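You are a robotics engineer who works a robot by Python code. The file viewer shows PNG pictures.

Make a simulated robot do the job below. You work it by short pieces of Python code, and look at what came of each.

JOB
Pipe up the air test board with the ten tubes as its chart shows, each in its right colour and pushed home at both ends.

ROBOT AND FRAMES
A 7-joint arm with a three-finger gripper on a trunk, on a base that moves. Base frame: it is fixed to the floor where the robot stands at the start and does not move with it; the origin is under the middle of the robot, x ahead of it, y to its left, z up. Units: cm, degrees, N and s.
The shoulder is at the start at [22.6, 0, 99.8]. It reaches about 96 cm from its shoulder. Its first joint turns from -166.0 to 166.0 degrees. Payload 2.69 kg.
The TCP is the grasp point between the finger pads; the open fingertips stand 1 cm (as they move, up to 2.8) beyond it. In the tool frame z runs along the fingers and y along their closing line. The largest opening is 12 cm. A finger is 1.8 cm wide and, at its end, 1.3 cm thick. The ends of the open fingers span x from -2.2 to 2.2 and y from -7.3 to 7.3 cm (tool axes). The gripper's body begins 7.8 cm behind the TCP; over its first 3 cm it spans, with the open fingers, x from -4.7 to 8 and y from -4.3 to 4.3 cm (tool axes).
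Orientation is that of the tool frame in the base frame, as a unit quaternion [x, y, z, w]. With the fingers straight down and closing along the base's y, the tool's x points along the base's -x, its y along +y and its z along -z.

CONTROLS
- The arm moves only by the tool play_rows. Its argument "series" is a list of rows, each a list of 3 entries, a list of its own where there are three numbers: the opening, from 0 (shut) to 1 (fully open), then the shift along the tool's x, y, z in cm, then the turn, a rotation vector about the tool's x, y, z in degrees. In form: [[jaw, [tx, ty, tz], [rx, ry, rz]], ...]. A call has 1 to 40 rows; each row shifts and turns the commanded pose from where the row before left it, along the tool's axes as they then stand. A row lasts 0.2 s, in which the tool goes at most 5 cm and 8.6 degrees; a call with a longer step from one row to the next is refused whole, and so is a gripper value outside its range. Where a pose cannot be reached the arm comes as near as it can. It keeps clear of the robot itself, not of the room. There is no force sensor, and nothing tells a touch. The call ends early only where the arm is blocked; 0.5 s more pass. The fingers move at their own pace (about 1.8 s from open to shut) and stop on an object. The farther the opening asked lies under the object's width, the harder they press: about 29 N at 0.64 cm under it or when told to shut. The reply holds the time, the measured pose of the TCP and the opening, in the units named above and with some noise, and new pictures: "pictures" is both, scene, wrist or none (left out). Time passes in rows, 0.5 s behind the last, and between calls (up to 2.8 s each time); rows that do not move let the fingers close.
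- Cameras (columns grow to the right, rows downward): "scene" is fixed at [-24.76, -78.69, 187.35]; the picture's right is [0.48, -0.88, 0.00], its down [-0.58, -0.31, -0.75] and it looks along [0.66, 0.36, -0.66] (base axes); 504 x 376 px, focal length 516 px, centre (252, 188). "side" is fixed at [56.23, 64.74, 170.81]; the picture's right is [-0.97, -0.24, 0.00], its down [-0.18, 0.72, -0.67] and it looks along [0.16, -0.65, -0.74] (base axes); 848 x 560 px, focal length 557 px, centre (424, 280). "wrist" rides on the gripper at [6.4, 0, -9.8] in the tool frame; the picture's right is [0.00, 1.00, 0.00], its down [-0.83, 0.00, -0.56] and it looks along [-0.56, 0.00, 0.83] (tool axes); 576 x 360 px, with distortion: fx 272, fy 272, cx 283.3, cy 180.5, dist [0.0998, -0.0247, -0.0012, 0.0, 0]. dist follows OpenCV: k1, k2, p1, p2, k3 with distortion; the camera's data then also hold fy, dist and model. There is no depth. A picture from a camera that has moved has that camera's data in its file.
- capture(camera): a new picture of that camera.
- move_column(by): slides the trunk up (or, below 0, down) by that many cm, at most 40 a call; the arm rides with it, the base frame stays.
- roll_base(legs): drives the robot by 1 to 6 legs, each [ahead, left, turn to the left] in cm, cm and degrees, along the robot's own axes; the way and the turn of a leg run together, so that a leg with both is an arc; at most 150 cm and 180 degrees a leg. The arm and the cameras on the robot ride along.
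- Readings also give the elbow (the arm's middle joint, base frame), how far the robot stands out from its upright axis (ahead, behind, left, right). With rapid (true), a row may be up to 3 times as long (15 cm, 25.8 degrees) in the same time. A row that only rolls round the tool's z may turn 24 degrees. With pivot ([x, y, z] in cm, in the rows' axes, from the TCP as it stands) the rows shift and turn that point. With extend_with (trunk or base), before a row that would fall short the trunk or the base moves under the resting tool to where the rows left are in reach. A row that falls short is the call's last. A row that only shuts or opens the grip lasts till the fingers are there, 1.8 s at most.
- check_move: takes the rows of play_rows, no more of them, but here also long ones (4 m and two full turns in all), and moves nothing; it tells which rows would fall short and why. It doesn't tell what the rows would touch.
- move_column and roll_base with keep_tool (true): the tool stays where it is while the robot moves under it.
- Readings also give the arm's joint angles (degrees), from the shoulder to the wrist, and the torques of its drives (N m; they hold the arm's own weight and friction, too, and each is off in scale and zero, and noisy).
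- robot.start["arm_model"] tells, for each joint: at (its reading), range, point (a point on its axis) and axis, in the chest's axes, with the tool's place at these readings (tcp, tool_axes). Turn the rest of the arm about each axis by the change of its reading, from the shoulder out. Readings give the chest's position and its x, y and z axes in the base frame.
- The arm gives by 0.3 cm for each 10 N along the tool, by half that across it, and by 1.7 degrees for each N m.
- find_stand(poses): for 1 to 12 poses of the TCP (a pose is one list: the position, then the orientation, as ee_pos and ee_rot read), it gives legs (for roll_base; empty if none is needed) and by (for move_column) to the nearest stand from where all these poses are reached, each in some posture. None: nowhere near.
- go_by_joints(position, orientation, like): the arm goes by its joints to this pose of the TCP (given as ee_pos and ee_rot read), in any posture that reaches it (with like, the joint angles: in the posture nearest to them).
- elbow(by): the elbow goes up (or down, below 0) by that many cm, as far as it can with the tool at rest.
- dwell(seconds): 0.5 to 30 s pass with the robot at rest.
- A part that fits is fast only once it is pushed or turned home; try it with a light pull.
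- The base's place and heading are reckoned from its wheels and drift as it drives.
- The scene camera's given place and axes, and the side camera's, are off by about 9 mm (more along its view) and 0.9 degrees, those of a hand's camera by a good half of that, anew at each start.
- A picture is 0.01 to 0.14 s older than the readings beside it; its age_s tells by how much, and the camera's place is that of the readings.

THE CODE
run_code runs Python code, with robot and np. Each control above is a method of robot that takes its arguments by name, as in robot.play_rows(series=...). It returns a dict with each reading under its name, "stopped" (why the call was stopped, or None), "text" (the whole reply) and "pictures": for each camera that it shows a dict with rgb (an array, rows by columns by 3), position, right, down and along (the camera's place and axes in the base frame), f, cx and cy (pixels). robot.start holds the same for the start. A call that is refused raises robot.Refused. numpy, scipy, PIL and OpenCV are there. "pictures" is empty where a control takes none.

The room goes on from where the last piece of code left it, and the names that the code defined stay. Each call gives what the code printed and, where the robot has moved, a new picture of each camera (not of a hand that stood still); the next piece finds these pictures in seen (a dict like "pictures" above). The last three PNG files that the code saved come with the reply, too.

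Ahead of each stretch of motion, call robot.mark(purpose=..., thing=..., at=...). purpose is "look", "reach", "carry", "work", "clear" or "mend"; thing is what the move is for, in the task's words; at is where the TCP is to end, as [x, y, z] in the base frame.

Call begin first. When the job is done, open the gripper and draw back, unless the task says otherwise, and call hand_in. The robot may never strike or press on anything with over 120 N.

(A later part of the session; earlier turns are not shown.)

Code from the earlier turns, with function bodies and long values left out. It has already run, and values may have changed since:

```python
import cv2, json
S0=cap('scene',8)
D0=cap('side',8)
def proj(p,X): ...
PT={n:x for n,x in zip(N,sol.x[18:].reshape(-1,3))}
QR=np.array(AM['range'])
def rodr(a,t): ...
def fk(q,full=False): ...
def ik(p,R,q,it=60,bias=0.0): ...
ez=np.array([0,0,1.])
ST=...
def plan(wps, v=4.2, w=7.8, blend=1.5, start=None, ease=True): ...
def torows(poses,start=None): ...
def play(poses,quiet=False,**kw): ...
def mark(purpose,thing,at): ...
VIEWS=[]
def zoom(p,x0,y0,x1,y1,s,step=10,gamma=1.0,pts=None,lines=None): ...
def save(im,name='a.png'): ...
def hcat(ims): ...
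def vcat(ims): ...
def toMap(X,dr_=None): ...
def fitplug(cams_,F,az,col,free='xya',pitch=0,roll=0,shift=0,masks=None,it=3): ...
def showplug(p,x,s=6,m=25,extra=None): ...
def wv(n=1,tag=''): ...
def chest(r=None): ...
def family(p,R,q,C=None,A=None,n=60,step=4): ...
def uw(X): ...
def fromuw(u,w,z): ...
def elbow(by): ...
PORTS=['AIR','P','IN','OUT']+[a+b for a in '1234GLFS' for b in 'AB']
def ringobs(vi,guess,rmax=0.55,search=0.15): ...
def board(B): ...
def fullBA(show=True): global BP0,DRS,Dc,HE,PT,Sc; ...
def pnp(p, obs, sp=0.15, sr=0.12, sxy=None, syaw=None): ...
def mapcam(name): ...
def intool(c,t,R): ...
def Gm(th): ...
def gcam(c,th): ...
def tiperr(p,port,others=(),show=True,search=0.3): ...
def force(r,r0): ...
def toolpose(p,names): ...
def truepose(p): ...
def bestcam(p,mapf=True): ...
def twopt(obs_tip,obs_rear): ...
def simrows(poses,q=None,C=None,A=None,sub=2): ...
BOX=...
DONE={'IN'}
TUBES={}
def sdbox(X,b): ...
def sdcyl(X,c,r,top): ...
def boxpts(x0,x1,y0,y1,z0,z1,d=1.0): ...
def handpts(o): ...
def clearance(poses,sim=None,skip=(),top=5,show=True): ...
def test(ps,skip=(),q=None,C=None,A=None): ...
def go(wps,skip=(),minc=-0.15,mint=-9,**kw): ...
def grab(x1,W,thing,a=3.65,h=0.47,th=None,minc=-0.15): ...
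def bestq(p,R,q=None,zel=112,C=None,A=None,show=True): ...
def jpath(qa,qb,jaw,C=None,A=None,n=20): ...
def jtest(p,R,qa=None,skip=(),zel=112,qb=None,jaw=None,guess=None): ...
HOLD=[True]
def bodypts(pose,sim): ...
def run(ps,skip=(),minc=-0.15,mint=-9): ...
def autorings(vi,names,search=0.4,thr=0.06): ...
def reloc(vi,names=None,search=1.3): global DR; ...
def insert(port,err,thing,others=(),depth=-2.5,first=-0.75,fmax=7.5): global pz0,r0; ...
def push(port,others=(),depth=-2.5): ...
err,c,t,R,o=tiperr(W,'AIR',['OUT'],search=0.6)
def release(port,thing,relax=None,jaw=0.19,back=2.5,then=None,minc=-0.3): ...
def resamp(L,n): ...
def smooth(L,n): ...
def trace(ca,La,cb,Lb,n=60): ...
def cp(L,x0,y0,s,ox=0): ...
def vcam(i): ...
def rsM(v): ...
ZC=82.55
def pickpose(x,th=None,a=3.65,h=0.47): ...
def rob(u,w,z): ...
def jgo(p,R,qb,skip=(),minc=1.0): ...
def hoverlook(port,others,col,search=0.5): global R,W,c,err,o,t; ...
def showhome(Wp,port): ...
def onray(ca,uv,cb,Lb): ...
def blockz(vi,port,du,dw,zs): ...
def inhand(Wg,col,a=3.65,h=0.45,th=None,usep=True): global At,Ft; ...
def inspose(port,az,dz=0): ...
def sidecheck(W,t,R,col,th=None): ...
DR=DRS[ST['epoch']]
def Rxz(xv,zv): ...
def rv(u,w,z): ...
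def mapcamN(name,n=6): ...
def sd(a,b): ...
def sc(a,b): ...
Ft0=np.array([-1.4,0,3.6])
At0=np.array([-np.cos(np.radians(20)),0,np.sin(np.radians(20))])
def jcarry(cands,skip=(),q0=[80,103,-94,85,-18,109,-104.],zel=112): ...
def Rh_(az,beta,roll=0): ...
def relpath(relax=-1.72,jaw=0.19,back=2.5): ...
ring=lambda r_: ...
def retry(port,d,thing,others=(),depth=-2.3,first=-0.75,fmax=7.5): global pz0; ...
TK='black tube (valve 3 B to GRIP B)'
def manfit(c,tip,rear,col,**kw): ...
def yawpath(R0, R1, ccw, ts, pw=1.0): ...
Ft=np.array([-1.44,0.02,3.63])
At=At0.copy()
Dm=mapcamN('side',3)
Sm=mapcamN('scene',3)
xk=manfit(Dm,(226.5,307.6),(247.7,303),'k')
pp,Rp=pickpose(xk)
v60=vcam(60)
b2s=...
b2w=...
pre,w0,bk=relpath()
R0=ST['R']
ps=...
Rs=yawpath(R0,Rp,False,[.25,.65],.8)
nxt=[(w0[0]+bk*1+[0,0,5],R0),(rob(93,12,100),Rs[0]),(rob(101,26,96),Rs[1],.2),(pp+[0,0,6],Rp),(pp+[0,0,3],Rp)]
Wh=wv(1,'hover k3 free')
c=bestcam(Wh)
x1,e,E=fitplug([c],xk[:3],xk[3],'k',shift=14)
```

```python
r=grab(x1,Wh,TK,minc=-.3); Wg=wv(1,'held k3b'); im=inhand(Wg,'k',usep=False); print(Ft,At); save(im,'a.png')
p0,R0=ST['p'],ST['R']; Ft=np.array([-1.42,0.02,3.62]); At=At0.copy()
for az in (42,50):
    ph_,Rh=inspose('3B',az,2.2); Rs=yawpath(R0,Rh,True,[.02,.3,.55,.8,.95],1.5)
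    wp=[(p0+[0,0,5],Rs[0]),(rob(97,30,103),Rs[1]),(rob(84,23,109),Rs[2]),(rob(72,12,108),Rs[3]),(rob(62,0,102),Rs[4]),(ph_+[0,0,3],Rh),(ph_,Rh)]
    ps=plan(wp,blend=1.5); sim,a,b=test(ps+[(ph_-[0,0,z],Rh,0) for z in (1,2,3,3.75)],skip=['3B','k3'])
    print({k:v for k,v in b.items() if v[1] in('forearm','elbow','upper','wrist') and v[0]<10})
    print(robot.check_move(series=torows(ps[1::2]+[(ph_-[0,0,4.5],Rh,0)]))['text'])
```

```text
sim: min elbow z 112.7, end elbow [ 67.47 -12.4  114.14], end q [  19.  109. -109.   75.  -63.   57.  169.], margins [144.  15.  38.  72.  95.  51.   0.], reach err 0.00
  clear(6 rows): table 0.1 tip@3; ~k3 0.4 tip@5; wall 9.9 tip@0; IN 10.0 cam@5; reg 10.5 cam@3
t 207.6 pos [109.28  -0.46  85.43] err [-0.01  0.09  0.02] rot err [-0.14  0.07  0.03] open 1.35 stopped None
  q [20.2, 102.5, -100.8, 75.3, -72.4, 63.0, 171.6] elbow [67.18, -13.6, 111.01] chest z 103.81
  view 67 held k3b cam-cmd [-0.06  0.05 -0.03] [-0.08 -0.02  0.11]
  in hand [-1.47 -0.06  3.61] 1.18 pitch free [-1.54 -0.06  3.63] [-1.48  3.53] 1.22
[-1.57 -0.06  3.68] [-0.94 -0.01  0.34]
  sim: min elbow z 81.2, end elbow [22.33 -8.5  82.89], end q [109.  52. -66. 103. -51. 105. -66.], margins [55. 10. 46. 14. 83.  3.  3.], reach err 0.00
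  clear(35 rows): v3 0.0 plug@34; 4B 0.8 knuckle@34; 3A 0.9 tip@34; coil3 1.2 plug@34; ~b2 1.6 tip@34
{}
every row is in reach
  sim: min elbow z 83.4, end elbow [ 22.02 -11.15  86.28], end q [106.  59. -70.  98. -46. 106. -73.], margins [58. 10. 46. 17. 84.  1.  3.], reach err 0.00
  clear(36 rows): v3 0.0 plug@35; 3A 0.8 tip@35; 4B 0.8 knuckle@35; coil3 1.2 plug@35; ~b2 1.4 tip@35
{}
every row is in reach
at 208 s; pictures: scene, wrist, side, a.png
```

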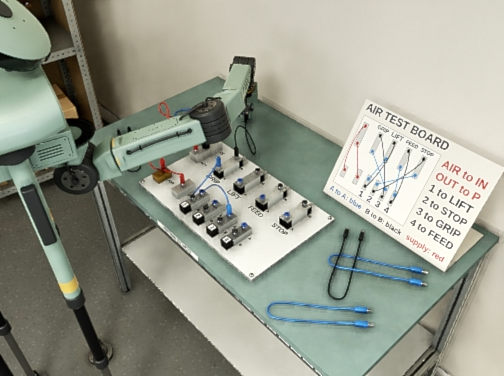

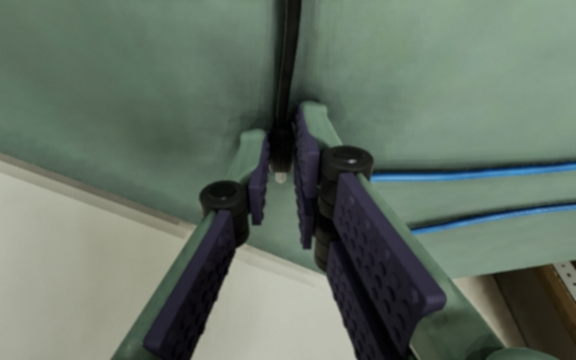

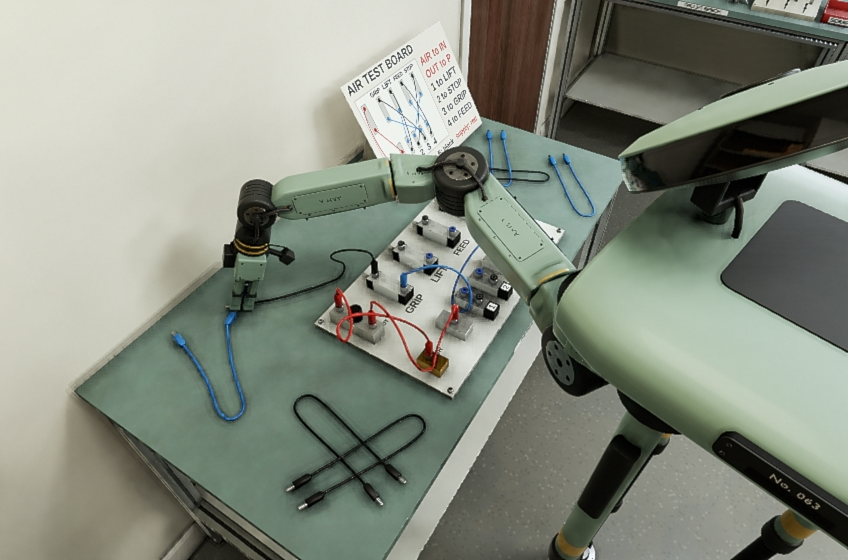

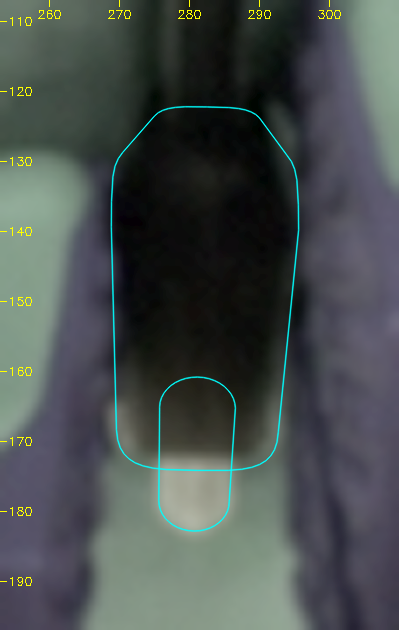

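```python
Ft=np.array([-1.44,-0.04,3.63])
ph_,Rh=inspose('3B',44,2.2); Rs=yawpath(R0,Rh,True,[.02,.25,.45],1.5)
ps=plan([(p0+[0,0,5],Rs[0]),(rob(98,32,101),Rs[1]),(rob(86,26,108),Rs[2])]); sim,a,b=test(ps,skip=['k3'])
pi_,Ri=inspose('3B',60,13); pi_=pi_+rv(4,3,0)
qb=bestq(pi_,Ri,np.array([80,103,-94,85,-18,109,-104.])); jtest(pi_,Ri,qa=sim[-1][0],qb=qb,skip=['k3'])
test(plan([(ph_+[0,0,3],Rh),(ph_,Rh),(ph_-[0,0,3.75],Rh)],start=(pi_,Ri,0)),skip=['3B','k3'],q=qb)
mark('carry',TK,ph_); r=run(ps,skip=['k3'])
```

```text
sim: min elbow z 112.2, end elbow [ 56.94 -16.87 120.11], end q [ 38. 115. -71.  94. -70. 106.  94.], margins [126.   9.  46.  53.  94.   9.   3.], reach err 0.00
  clear(15 rows): table 1.7 plug@0; ~r1 8.5 plug@12; wall 9.9 body@0; IN 10.6 cam@0; reg 11.8 cam@0
  bestq [ 99. 104. -91.  94.  -6.  95. -94.] [ 22.94 -16.26 112.68]
  joint path uwz [[84.0, 21.0, 106.0], [81.0, 16.0, 104.0], [77.0, 12.0, 103.0], [74.0, 9.0, 102.0], [71.0, 6.0, 102.0], [68.0, 2.0, 103.0], [65.0, -1.0, 104.0]]
  sim: min elbow z 112.7, end elbow [ 22.94 -16.26 112.68], end q [ 99. 104. -91.  94.  -6.  95. -94.], margins [65. 10. 56. 53. 97.  9. 78.], reach err 0.00
  clear(20 rows): ~b2 5.5 plug@16; GA 8.7 plug@7; ~r1 8.8 plug@0; GB 9.6 plug@5; 3A 9.8 plug@17
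  sim: min elbow z 106.0, end elbow [ 16.08 -11.48 106.04], end q [ 112.   95. -103.  102.  -17.   82. -102.], margins [ 52.  20.  44.  44. 147.  22.  70.], reach err 0.00
  clear(6 rows): v3 0.0 plug@5; 4B 0.8 knuckle@5; 3A 0.9 tip@5; coil3 1.2 plug@5; ~b2 1.5 tip@5
  sim: min elbow z 112.2, end elbow [ 56.94 -16.87 120.11], end q [ 38. 115. -71.  94. -70. 106.  94.], margins [126.   9.  46.  53.  94.   9.   3.], reach err 0.00
  clear(15 rows): table 1.7 plug@0; ~r1 8.5 plug@12; wall 9.9 body@0; IN 10.6 cam@0; reg 11.8 cam@0
t 211.1 pos [ 88.97  -4.05 108.11] err [-0.03  0.02  0.11] rot err [ 0.06  0.34 -0.01] open 1.35 stopped None
  q [39.3, 118.0, -72.9, 94.1, -67.1, 103.5, 92.6] elbow [56.14, -16.17, 121.45] chest z 103.7
at 211 s; pictures: scene, wrist, side
```

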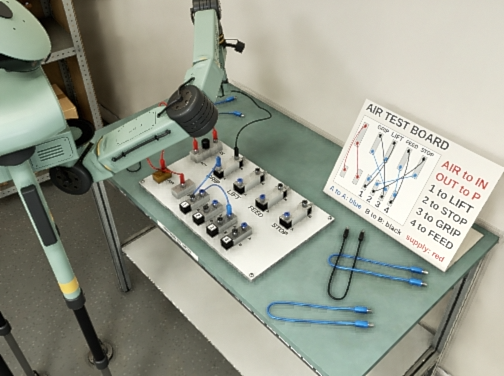

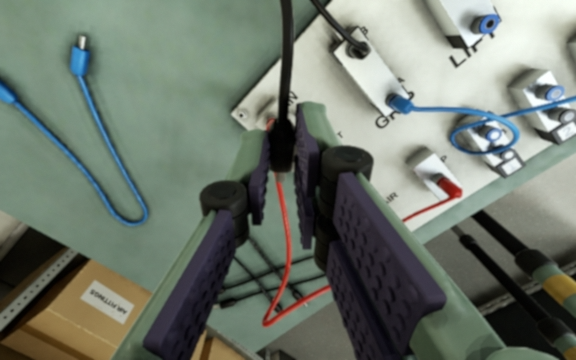

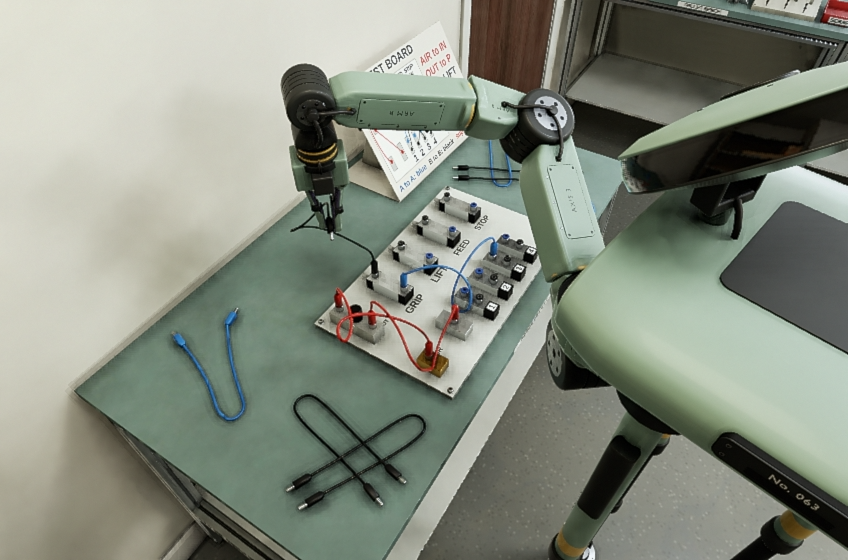

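```python
c1=[(inspose('3B',az,13)[0]+rv(du,dw,0),inspose('3B',az)[1]) for az,du,dw in((60,4,3),(66,8,5),(70,11,8))]
jcarry(c1,skip=['k3'])
r=go([(ph_+[0,0,3.5],Rh),(ph_,Rh)],v=3.2,blend=1,skip=['k3'])
hoverlook('3B',['2A','2B','1B','LA','LB','FA'],'k')
```

```text
bestq [ 99. 104. -91.  94.  -6.  95. -94.] [ 22.97 -16.22 112.62]
  joint path uwz [[84.0, 21.0, 106.0], [81.0, 16.0, 104.0], [78.0, 12.0, 103.0], [74.0, 9.0, 102.0], [71.0, 6.0, 102.0], [68.0, 2.0, 103.0], [65.0, -1.0, 104.0]]
  sim: min elbow z 112.6, end elbow [ 22.97 -16.22 112.62], end q [ 99. 104. -91.  94.  -6.  95. -94.], margins [ 65.   7.  56.  53. 100.  12.  78.], reach err 0.00
  clear(20 rows): ~b2 5.5 plug@16; ~r1 8.7 plug@0; GA 8.8 plug@7; GB 9.7 tip@6; 3A 9.8 plug@17
t 216.3 pos [ 60.81 -21.74 104.64] err [-0.06  0.03  0.51] rot err [-0.13 -0.01  0.16] open 1.35 stopped None
  q [98.3, 101.0, -87.3, 93.9, -8.8, 96.1, -90.3] elbow [22.88, -16.41, 110.81] chest z 103.73
  sim: min elbow z 105.6, end elbow [ 15.6  -10.91 105.57], end q [113.  94. -96. 103. -17.  84. -95.], margins [ 51.  24.  51.  44. 147.  21.  77.], reach err 0.00
  clear(6 rows): 3A 2.0 tip@5; 3B 2.2 plug@5; ~b2 2.6 tip@5; coil3 3.4 plug@5; v3 3.8 plug@5
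t 218.6 pos [ 55.25 -22.79  93.96] err [-0.21 -0.03  0.63] rot err [-0.01  0.15  0.14] open 1.35 stopped None
  q [112.9, 93.3, -95.4, 102.5, -17.7, 84.6, -94.4] elbow [15.67, -10.68, 105.6] chest z 103.81
  view 68 over 3B cam-cmd [-0.23 -0.26  0.31] [-0.05  0.2   0.22]
  ring 3B [280.49 197.3 ] 0.014  ring 2A [284.48 124.99] 0.476  ring 2B [249.68 137.95] 0.216  ring 1B [217.99  95.05] 0.039  ring LA [376.9   71.91] 0.051  ring LB [436.19  50.46] 0.268  ring FA [460.83 137.38] 0.026
  pnp [-0.01 -0.11  0.07  0.04 -0.09 -0.01] 0.24 tip-port (u,w,z) [-0.12 -0.42  2.58] axis [-0. -0. -1.]
at 219 s; pictures: scene, wrist, side, a.png
```

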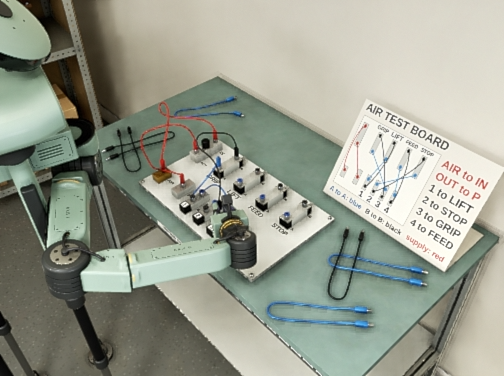

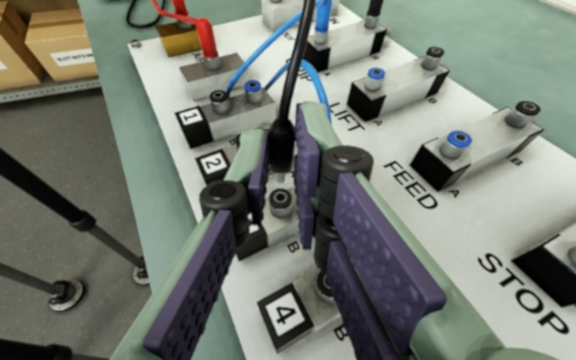

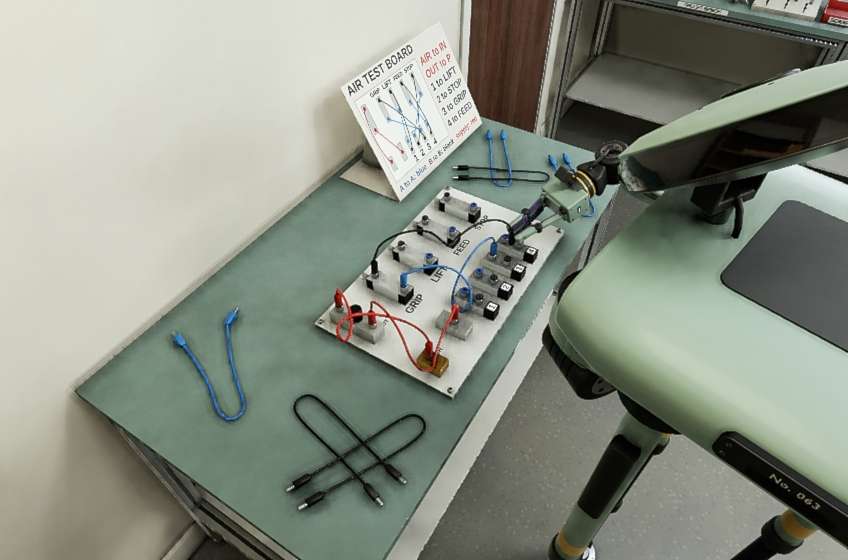

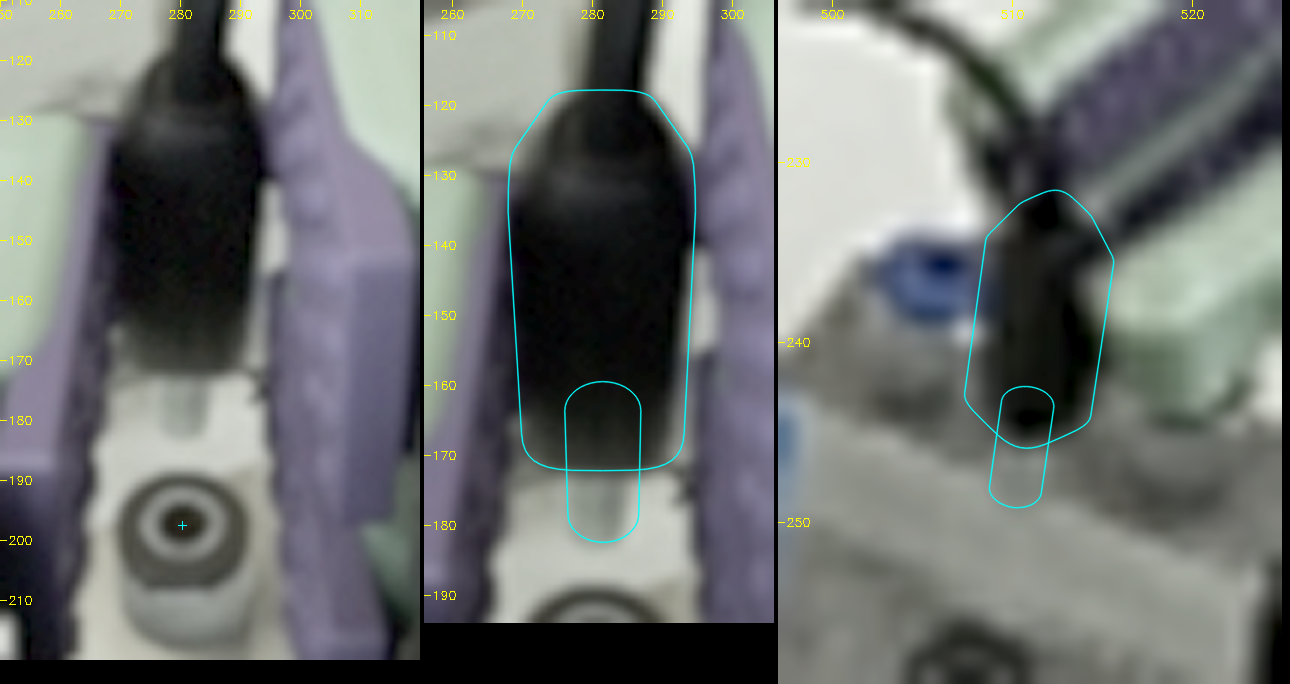

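```python
Ft=np.array([-1.44,-0.08,3.63])
def closer(port,others,col,dz=1.2):
    e=rodr(ez,-np.radians(DR[2]))@err; p=ST['p']-e+[0,0,dz]
    play([(p+[0,0,.4],ST['R'],0.0),(p,ST['R'],0.0)]); hoverlook(port,others,col,search=.3)
mark('work',TK,ST['p']-err-[0,0,1.55])
closer('3B',['1B','LA','FA'],'k',1.3)
```

```text
t 219.4 pos [ 55.65 -22.33  92.38] err [-0.06  0.08  0.33] rot err [0.02 0.16 0.29] open 1.35 stopped None
  q [113.0, 92.1, -96.5, 103.3, -19.0, 83.5, -94.8] elbow [15.44, -11.2, 104.82] chest z 103.82
  view 69 over 3B cam-cmd [-0.09 -0.21  0.34] [-0.07  0.15  0.18]
  ring 3B [281.9  192.48] 0.033  ring 1B [215.3   84.55] 0.07  ring LA [384.1   60.79] 0.033  ring FA [476.53 128.36] 0.017
  pnp [-0.08 -0.07 -0.08  0.   -0.06  0.08] 0.27 tip-port (u,w,z) [-0.    0.12  1.17] axis [-0. -0. -1.]
at 219 s; pictures: scene, wrist, side, a.png
```

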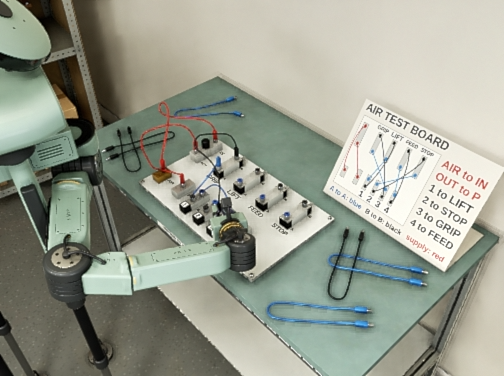

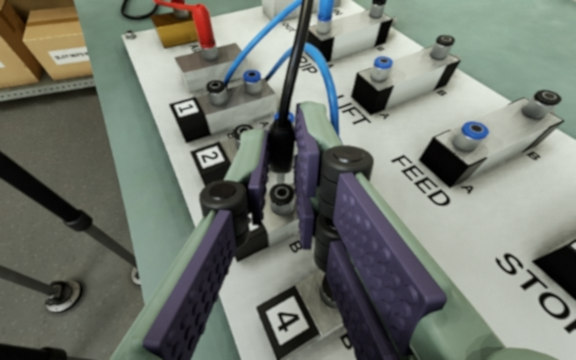

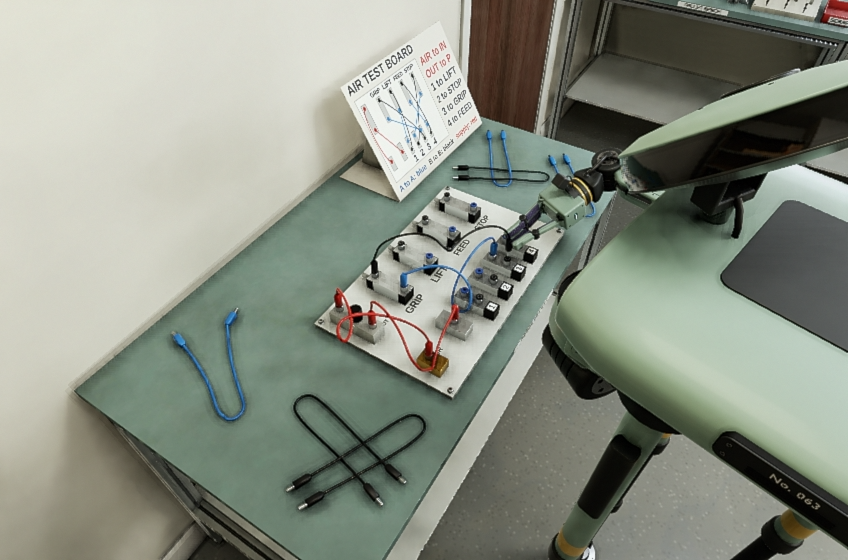

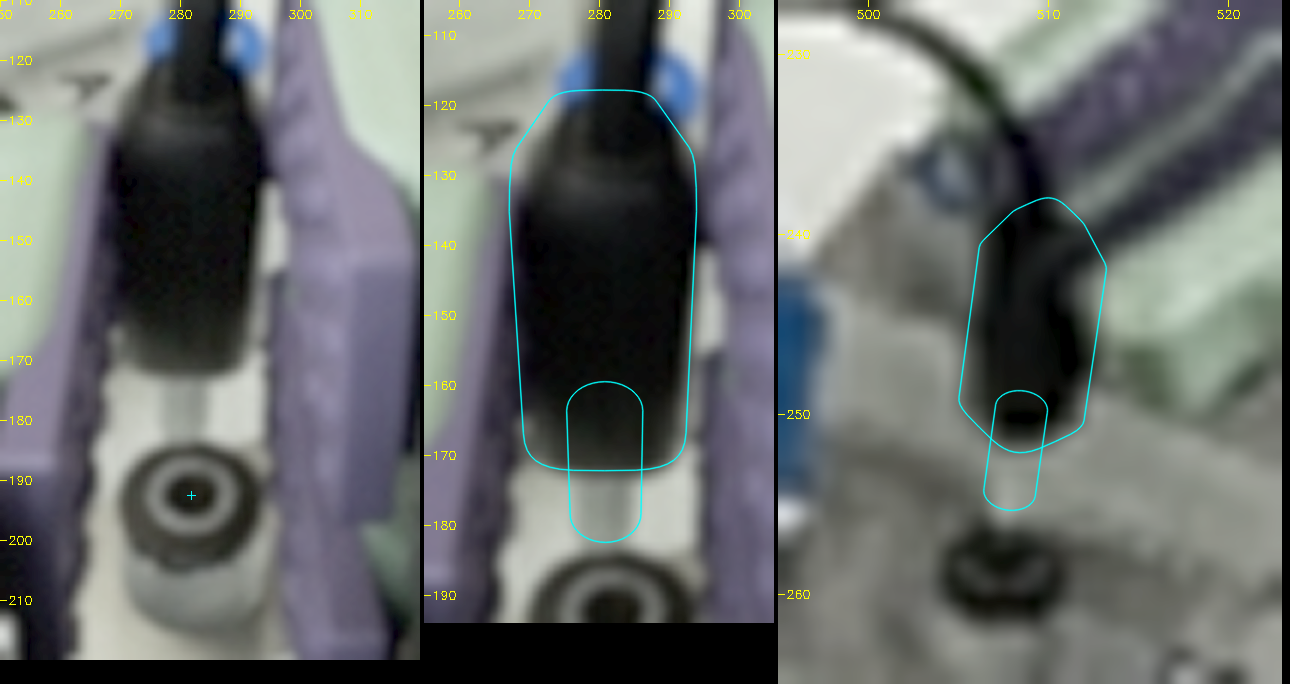

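```python
Wp=insert('3B',err-fromuw(0,.05,0),TK,others=['1B','LA','FA'],depth=-2.3,fmax=8.5); showhome(Wp,'3B')
```

```text
entered: F [-0.4   1.13 -3.33] err [0.01 0.01 0.72] open 1.35
  pushed: F [ -0.02   1.25 -15.13] err [-0.04  0.03  1.19] open 1.35
  view 70 home 3B cam-cmd [-0.19 -0.12  1.06] [ 0.41 -0.79  0.12]
  tip-port [-0.    0.08 -1.46]
at 222 s; pictures: scene, wrist, side, a.png
```

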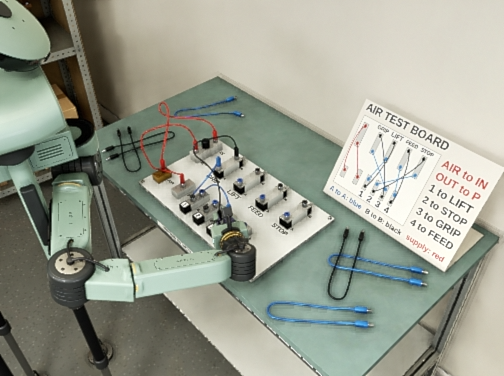

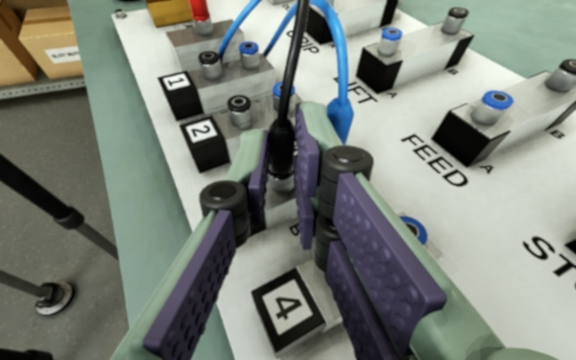

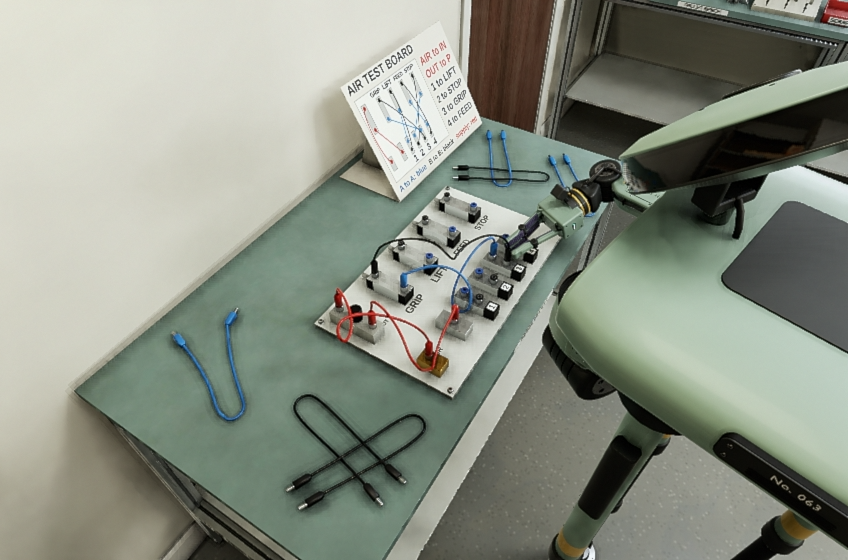

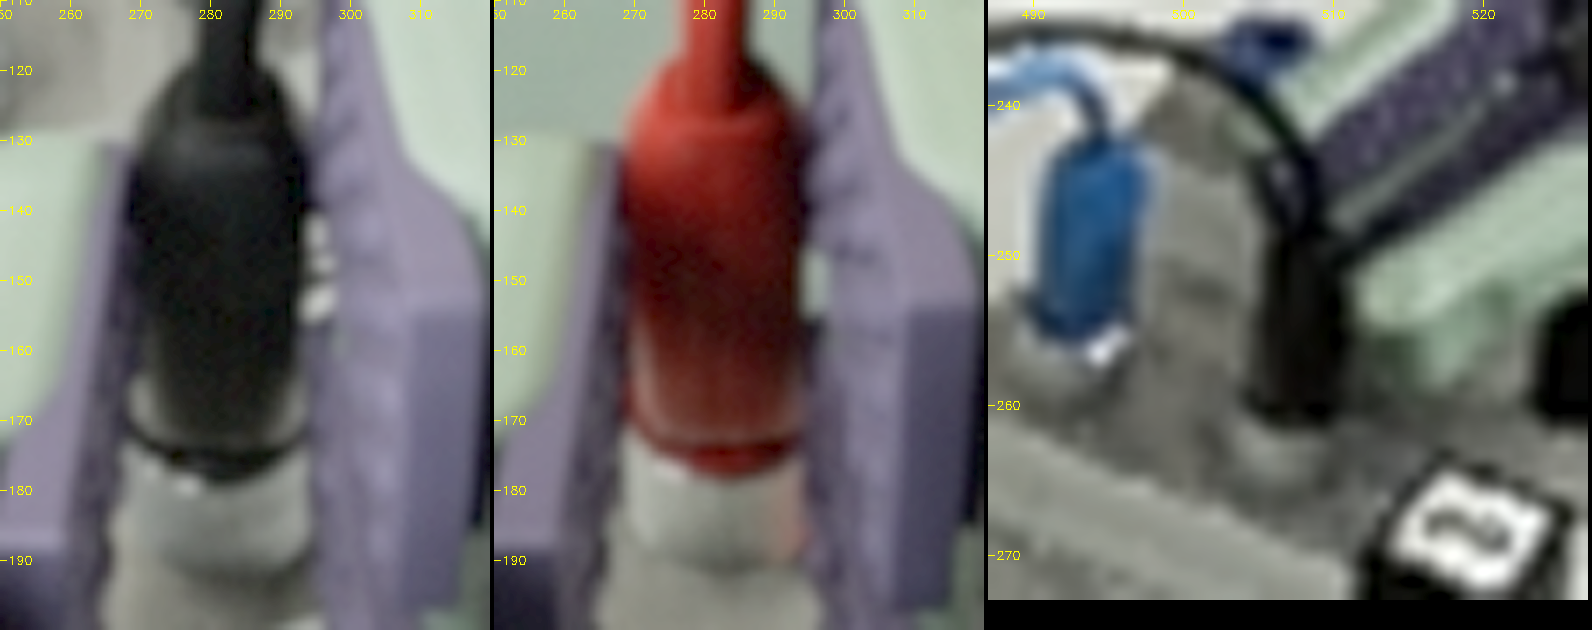

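```python
Wp2=push('3B',['1B','LA','FA'],-2.6)
def prof(W,x0=279,x1=284): 
    g=W['rgb'][160:200,x0:x1].astype(float).mean((1,2)); return g
save(hcat([zoom(Wp,262,155,302,200,14,gamma=.55,step=5),zoom(Wp2,262,155,302,200,14,gamma=.55,step=5)]),'a.png')
print(prof(Wp).round(0)); print(prof(Wp2).round(0))
```

```text
pushed: F [  1.01  -0.61 -21.5 ] err [-0.1   0.1   1.53] open 1.35
  view 71 home 3B cam-cmd [-0.27 -0.13  1.22] [ 0.79 -1.18  0.25]
  tip-port [-0.05  0.14 -1.47]
[ 3.  4.  3.  4.  5.  5.  5.  5.  6.  6.  6.  7. 11. 10.  5.  4.  7.  7. 12. 33. 54. 67. 69. 64. 59. 56. 55. 55. 52. 45. 37. 29. 26. 28. 33. 38. 43. 49. 54. 57.]
[ 4.  4.  4.  5.  5.  5.  5.  6.  5.  6.  6.  8. 12. 13.  7.  7. 11. 11. 22. 45. 63. 72. 73. 69. 63. 60. 57. 56. 54. 48. 40. 33. 28. 29. 35. 41. 46. 51. 58. 61.]
at 222 s; pictures: scene, wrist, side, a.png
```

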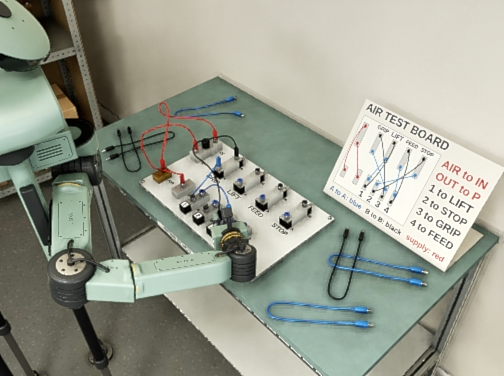

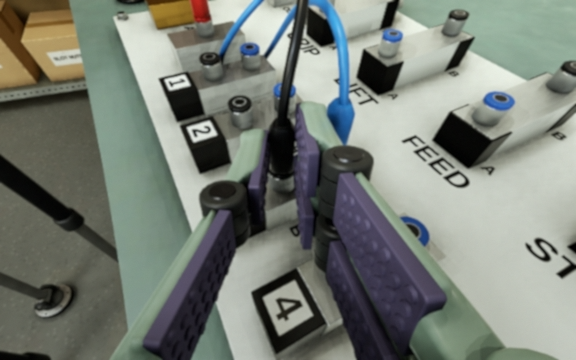

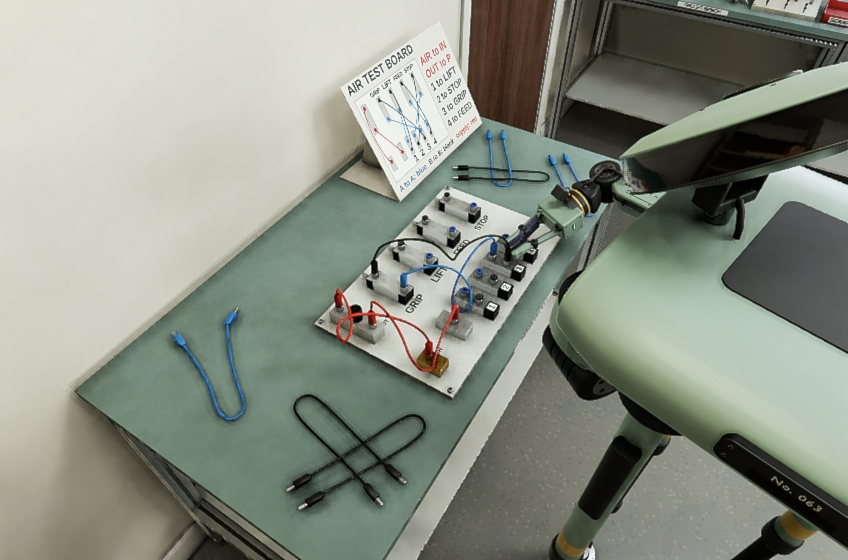

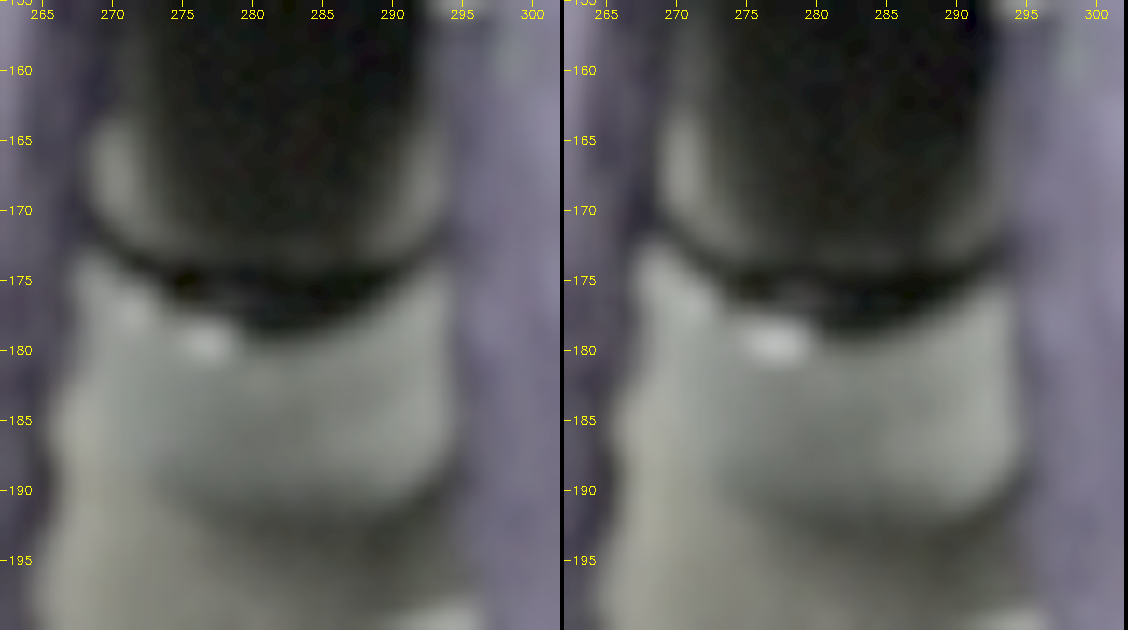

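```python
Dm=mapcamN('side',3); Sm=mapcamN('scene',3)
save(hcat([zoom(Dm,360,220,530,330,6,step=10,gamma=.8),zoom(Sm,180,120,260,230,7,step=10,gamma=.8)]),'a.png')
```

```text
at 222 s; pictures: a.png
```

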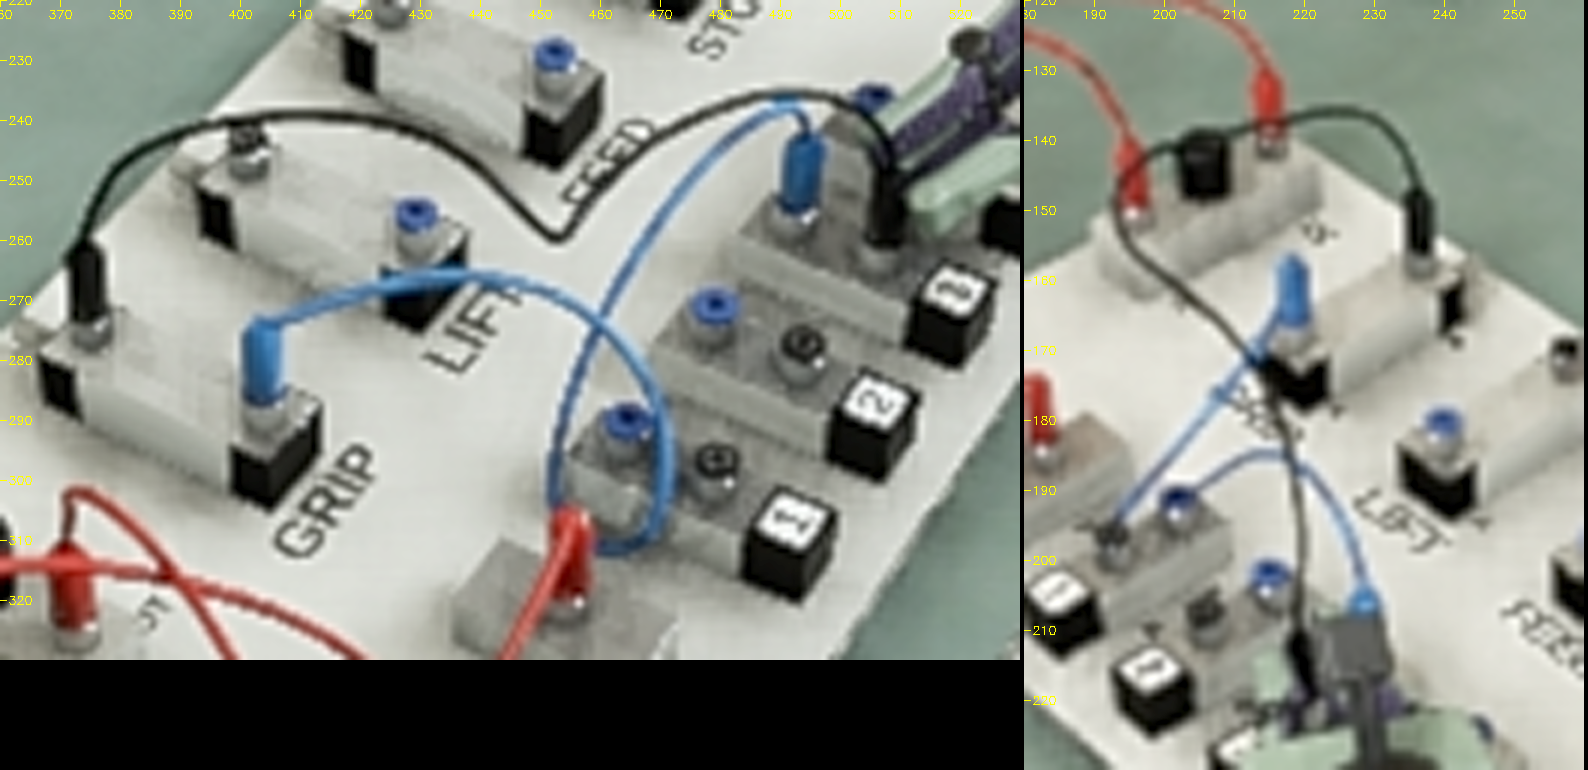

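```python
TUBES['k3']=trace(Dm,cp([(88,240),(100,195),(135,155),(210,127),(300,116),(400,125),(470,155),(525,205),(558,238),(590,195),(660,135),(730,103),(790,93),(850,107),(885,145),(890,175)],360,220,6),Sm,cp([(1418,192),(1400,145),(1370,118),(1320,112),(1250,125),(1170,150),(1130,175),(1118,215),(1140,255),(1200,300),(1255,360),(1290,440),(1302,520),(1298,600),(1298,635)],180,120,7,1024))
def topview(keys=None,u0=52,u1=100,w0=-25,w1=42,s=16,extra=None):
    im=np.full((int((u1-u0)*s),int((w1-w0)*s),3),235,np.uint8); P_=lambda u,w:(int((w1-w)*s),int((u1-u)*s))
    for k,b in BOX.items():
        if k not in('table','wall'): cv2.rectangle(im,P_(b[0],b[2]),P_(b[1],b[3]),(150,150,150),1)
    for n in PORTS:
        x=uw(PT[n]); cv2.circle(im,P_(*x[:2]),int(.75*s),(0,0,0),-1 if n in DONE else 1); cv2.putText(im,n,P_(x[0]-1.8,x[1]-.5),0,.45,(0,120,0),1)
    for k,T in TUBES.items():
        col={'r':(220,0,0),'b':(0,80,255),'k':(40,40,40)}[k[0]]; cv2.polylines(im,[np.array([P_(*x[:2]) for x in T])],False,col,2,cv2.LINE_AA)
        for x in T[2::4]: cv2.putText(im,'%.0f'%x[2],P_(x[0]+.2,x[1]-.3),0,.4,col,1)
    for x in (extra if extra is not None else []): cv2.circle(im,P_(*x[:2]),2,(200,0,200),-1)
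    for u in range(int(u0)//5*5+5,int(u1),5): cv2.putText(im,str(u),(2,P_(u,0)[1]+4),0,.45,(0,0,0),1)
    for w in range(int(w0)//5*5+5,int(w1),5): cv2.putText(im,str(w),(P_(0,w)[0]-8,12),0,.45,(0,0,0),1)
    return im
save(topview(),'a.png')
```

```text
len 42.7 mean gap 0.1 [[83.0, 18.0, 91.0], [82.0, 17.0, 95.0], [79.0, 17.0, 97.0], [76.0, 16.0, 99.0], [72.0, 16.0, 100.0], [68.0, 16.0, 100.0], [66.0, 15.0, 98.0], [67.0, 11.0, 97.0], [67.0, 8.0, 96.0], [65.0, 4.0, 95.0], [63.0, 1.0, 93.0], [62.0, -0.0, 90.0]]
at 222 s; pictures: a.png
```

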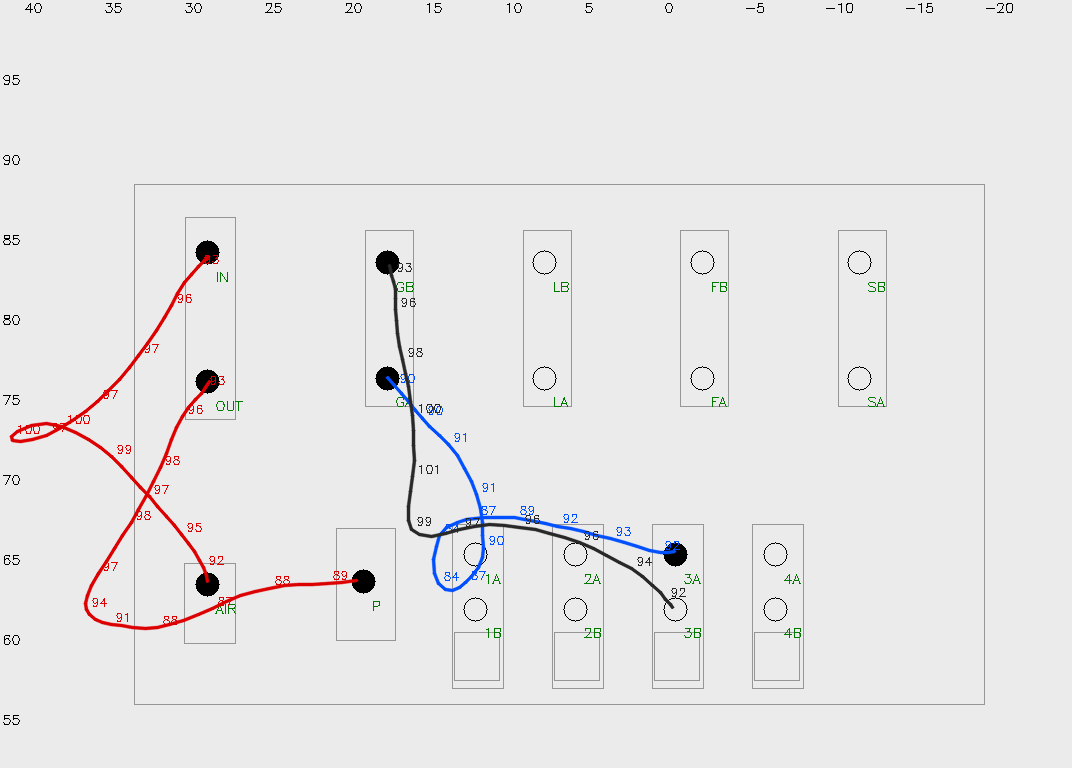

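```python
rl=ST['last']; print({k:v for k,v in rl.items() if k not in('pictures','text')})
C0,A0=chest(); pts=fk(np.array(rl['joint angles']),True)[2]@A0.T+C0; print(pts.round(1), [uw(toMap(x)).round(1) for x in pts[:2]])
```

```text
{'stopped': None, 't': 222.2, 'ee_pos': [55.59, -22.37, 89.8], 'ee_rot': [0.755, 0.302, 0.541, -0.214], 'opening': 1.35, 'joint angles': [112.4, 89.3, -99.2, 101.9, -20.5, 83.6, -97.3], 'joint torques': [0.4, 14.15, 1.9, -2.23, -3.77, -0.95, -0.04], 'elbow': [15.98, -11.24, 102.85], "joints allow a turn about the tool's z of": [90.0, -110.0], 'trunk travel left (down, up)': [-61.6, -0.3], 'robot x, y, heading': [24.22, 24.56, -32.7], 'stands out': [54.4, 30.6, 30.6, 49.7], 'chest position': [34.74, 17.77, 103.93], 'chest axes': [[0.8441, -0.5362, 0.0014], [0.5362, 0.8441, -0.0005], [-0.0009, 0.0012, 1.0]]}
[[ 43.2  12.4 113.9]
 [ 43.2  12.4 103.9]
 [ 34.3   6.2 103.8]
 [ 15.8 -11.2 102.9]
 [ 21.7 -21.5 101. ]
 [ 39.5 -37.9  97.3]
 [ 44.3 -33.3  95.1]] [array([ 37.3,  26.2, 113.9]), array([ 37.3,  26.2, 103.9])]
at 222 s; pictures: none, as the robot has not moved
```

```python
def basepose(): 
    x,y,h=ST['last']['robot x, y, heading']; b=uw(toMap([x,y,0])); return b[0],b[1],h+DR[2]+18.69
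print(basepose())
def stand(bu,bw,hd):
    C0,A0=chest(); x,y,h=ST['last']['robot x, y, heading']; Z=rodr(ez,np.radians(hd-18.69-DR[2]-h))
    return rob(bu,bw,0)*[1,1,0]+Z@(C0-[x,y,0]),Z@A0
def postures(p,R,C,A,seeds=([80,103,-94,85,-18,100,-100],[20,100,-95,70,-70,70,100],[20,100,-95,70,-70,70,-100]),skip=(),j1=112):
    out=[]
    for s in seeds:
        q,e=ik(A.T@(p-C),A.T@R,s,it=80)
        if e>.1: continue
        for qq,el in family(p,R,q,C,A,step=8,n=14):
            mg=np.minimum(qq-QR[:,0],QR[:,1]-qq); mg[0]=min(j1+8-qq[0],qq[0]+70); mg[3]=min(mg[3],qq[3]-15); mg[1]+=4
            ue=uw(toMap(el))
            if el[2]>104 or (ue[0]<38 and el[2]>80): out.append((mg.min(),qq,ue))
        if out: break
    return max(out,key=lambda x:x[0]) if out else (-99,np.zeros(7),np.zeros(3))
def legsto(bu,bw,hd):
    u,w,h=basepose(); d=np.array([bu-u,bw-w]); a=np.radians(h); return [float(d@[np.cos(a),np.sin(a)]),float(d@[-np.sin(a),np.cos(a)]),float(hd-h)]
Dm=mapcamN('side',3); xb1=manfit(Dm,(238.2,307.5),(227.3,325),'b'); xb2=manfit(Dm,(172,331),(185,346),'b')
Ft,At=Ft0.copy(),At0.copy()
def ins(n,h): return inspose(n,h-18.69,0)
PS={'1A45':ins('1A',45),'1B50':ins('1B',50),'LA90':ins('LA',90),'LB90':ins('LB',90),'b1a':pickpose(xb1),'k2':pickpose([81.8,36.7,ZC,47,0,0]),'free':pickpose([*fromuw(100,15,ZC),30,0,0]),'2A15':ins('2A',15)}
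for bu,bw,hd in [basepose(),(15,38,-30),(15,44,-45),(12,40,-30),(17,42,-40),(10,38,-25),(15,50,-50)]:
    C,A=stand(bu,bw,hd); res_={k:postures(*v,C,A) for k,v in PS.items()}
    print(np.round([bu,bw,hd]),uw(toMap(C+A@fk(np.zeros(7),True)[2][1])).round(0),{k:(int(v[0]),int(v[1][0]),int(v[1][3])) for k,v in res_.items()})
```

```text
(np.float64(15.377485216284052), np.float64(31.345683952123256), np.float64(-13.182975087882575))
  fit [111.26   3.92  82.55 -90.67   0.     0.  ] [104.14  39.36  82.55] 0.37 len 4.73
  fit [119.68  11.79  82.55 -32.3    0.     0.  ] [109.59  49.52  82.55] 0.37 len 5.22
[ 15.  31. -13.] [ 37.  26. 104.] {'1A45': (4, 115, 135), '1B50': (1, 118, 134), 'LA90': (24, 73, 83), 'LB90': (21, 59, 68), 'b1a': (23, -8, 52), 'k2': (13, 8, 133), 'free': (23, 46, 81), '2A15': (-11, 131, 146)}
[ 15  38 -30] [ 35.  27. 104.] {'1A45': (13, 104, 133), '1B50': (15, 104, 131), 'LA90': (22, 50, 76), 'LB90': (17, 37, 59), 'b1a': (24, -31, 39), 'k2': (16, -6, 130), 'free': (26, 25, 73), '2A15': (2, 117, 144)}
[ 15  44 -45] [ 31.  28. 104.] {'1A45': (18, 81, 128), '1B50': (19, 82, 127), 'LA90': (18, 28, 66), 'LB90': (10, 15, 43), 'b1a': (-99, 0, 0), 'k2': (20, -18, 126), 'free': (31, 4, 60), '2A15': (6, 98, 140)}
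[ 12  40 -30] [ 32.  29. 104.] {'1A45': (19, 96, 127), '1B50': (20, 98, 126), 'LA90': (17, 44, 65), 'LB90': (9, 31, 43), 'b1a': (-3, -41, 11), 'k2': (18, -2, 128), 'free': (31, 20, 62), '2A15': (6, 113, 140)}
[ 17  42 -40] [ 34.  28. 104.] {'1A45': (15, 92, 131), '1B50': (16, 95, 130), 'LA90': (21, 39, 74), 'LB90': (16, 27, 56), 'b1a': (24, -41, 39), 'k2': (15, -15, 131), 'free': (27, 15, 72), '2A15': (3, 110, 143)}
[ 10  38 -25] [ 30.  28. 104.] {'1A45': (19, 100, 127), '1B50': (19, 100, 126), 'LA90': (17, 47, 63), 'LB90': (8, 33, 39), 'b1a': (-99, 0, 0), 'k2': (20, 2, 126), 'free': (31, 23, 58), '2A15': (6, 112, 140)}
[ 15  50 -50] [ 29.  33. 104.] {'1A45': (27, 70, 119), '1B50': (29, 73, 117), 'LA90': (7, 17, 48), 'LB90': (-99, 0, 0), 'b1a': (-99, 0, 0), 'k2': (17, -15, 129), 'free': (33, -3, 48), '2A15': (14, 86, 132)}
at 222 s; pictures: none, as the robot has not moved
```

```python
print(robot.start['stands out'], robot.start['robot x, y, heading'])
print([(i,VIEWS[i]['last']['stands out'],VIEWS[i]['last']['robot x, y, heading']) for i in (0,1,2,5,10,20,30,49,52,68)])
save(vcat([hcat([zoom(S0,0,0,504,376,1.5,step=0),zoom(VIEWS[49],0,0,576,360,1.5,step=0,gamma=.6)]),hcat([zoom(D0,400,200,848,560,1.5,step=0,gamma=.7),zoom(VIEWS[66+0],0,0,576,360,1.5,step=0,gamma=.6)])]),'a.png')
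```

```text
[61.1, 30.6, 30.6, 30.6] [0.08, -0.13, 0.1]
Traceback (most recent call last):
  File "code138", line 2, in <module>
    print([(i,VIEWS[i]['last']['stands out'],VIEWS[i]['last']['robot x, y, heading']) for i in (0,1,2,5,10,20,30,49,52,68)])
              ~~~~~~~~^^^^^^^^
KeyError: 'last'
at 222 s; pictures: none, as the robot has not moved
```

```python
print([(i,v['last']['stands out'],v['last']['robot x, y, heading']) for i,v in enumerate(VIEWS) if 'last' in v][::6])
save(vcat([hcat([zoom(S0,0,0,504,376,2,step=0),zoom(VIEWS[49],0,0,576,360,1,step=0,gamma=.6)]),hcat([zoom(D0,400,200,848,560,2,step=0,gamma=.7),zoom(VIEWS[48],0,0,576,360,1,step=0,gamma=.6)])]),'a.png')
```

```text
[(1, [61.1, 30.6, 30.6, 30.6], [20.76, 13.1, -0.0]), (7, [82.2, 30.6, 30.6, 35.2], [20.63, 12.8, -0.0]), (13, [69.8, 30.6, 30.6, 43.3], [20.63, 12.8, -0.0]), (19, [69.8, 30.6, 30.6, 43.3], [20.63, 12.8, -0.0]), (25, [59.7, 30.6, 30.6, 42.9], [24.23, 24.56, -32.7]), (31, [67.4, 30.6, 30.6, 41.2], [24.23, 24.56, -32.7]), (37, [85.7, 30.6, 30.6, 30.6], [24.23, 24.56, -32.7]), (43, [60.3, 30.6, 30.6, 42.5], [24.23, 24.56, -32.7]), (49, [64.5, 30.6, 30.6, 40.9], [24.23, 24.56, -32.7]), (55, [84.0, 30.6, 30.6, 34.5], [24.23, 24.56, -32.7]), (61, [92.7, 30.6, 30.6, 30.6], [24.23, 24.56, -32.7]), (67, [88.7, 30.6, 30.6, 30.6], [24.23, 24.56, -32.7])]
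at 222 s; pictures: a.png
```

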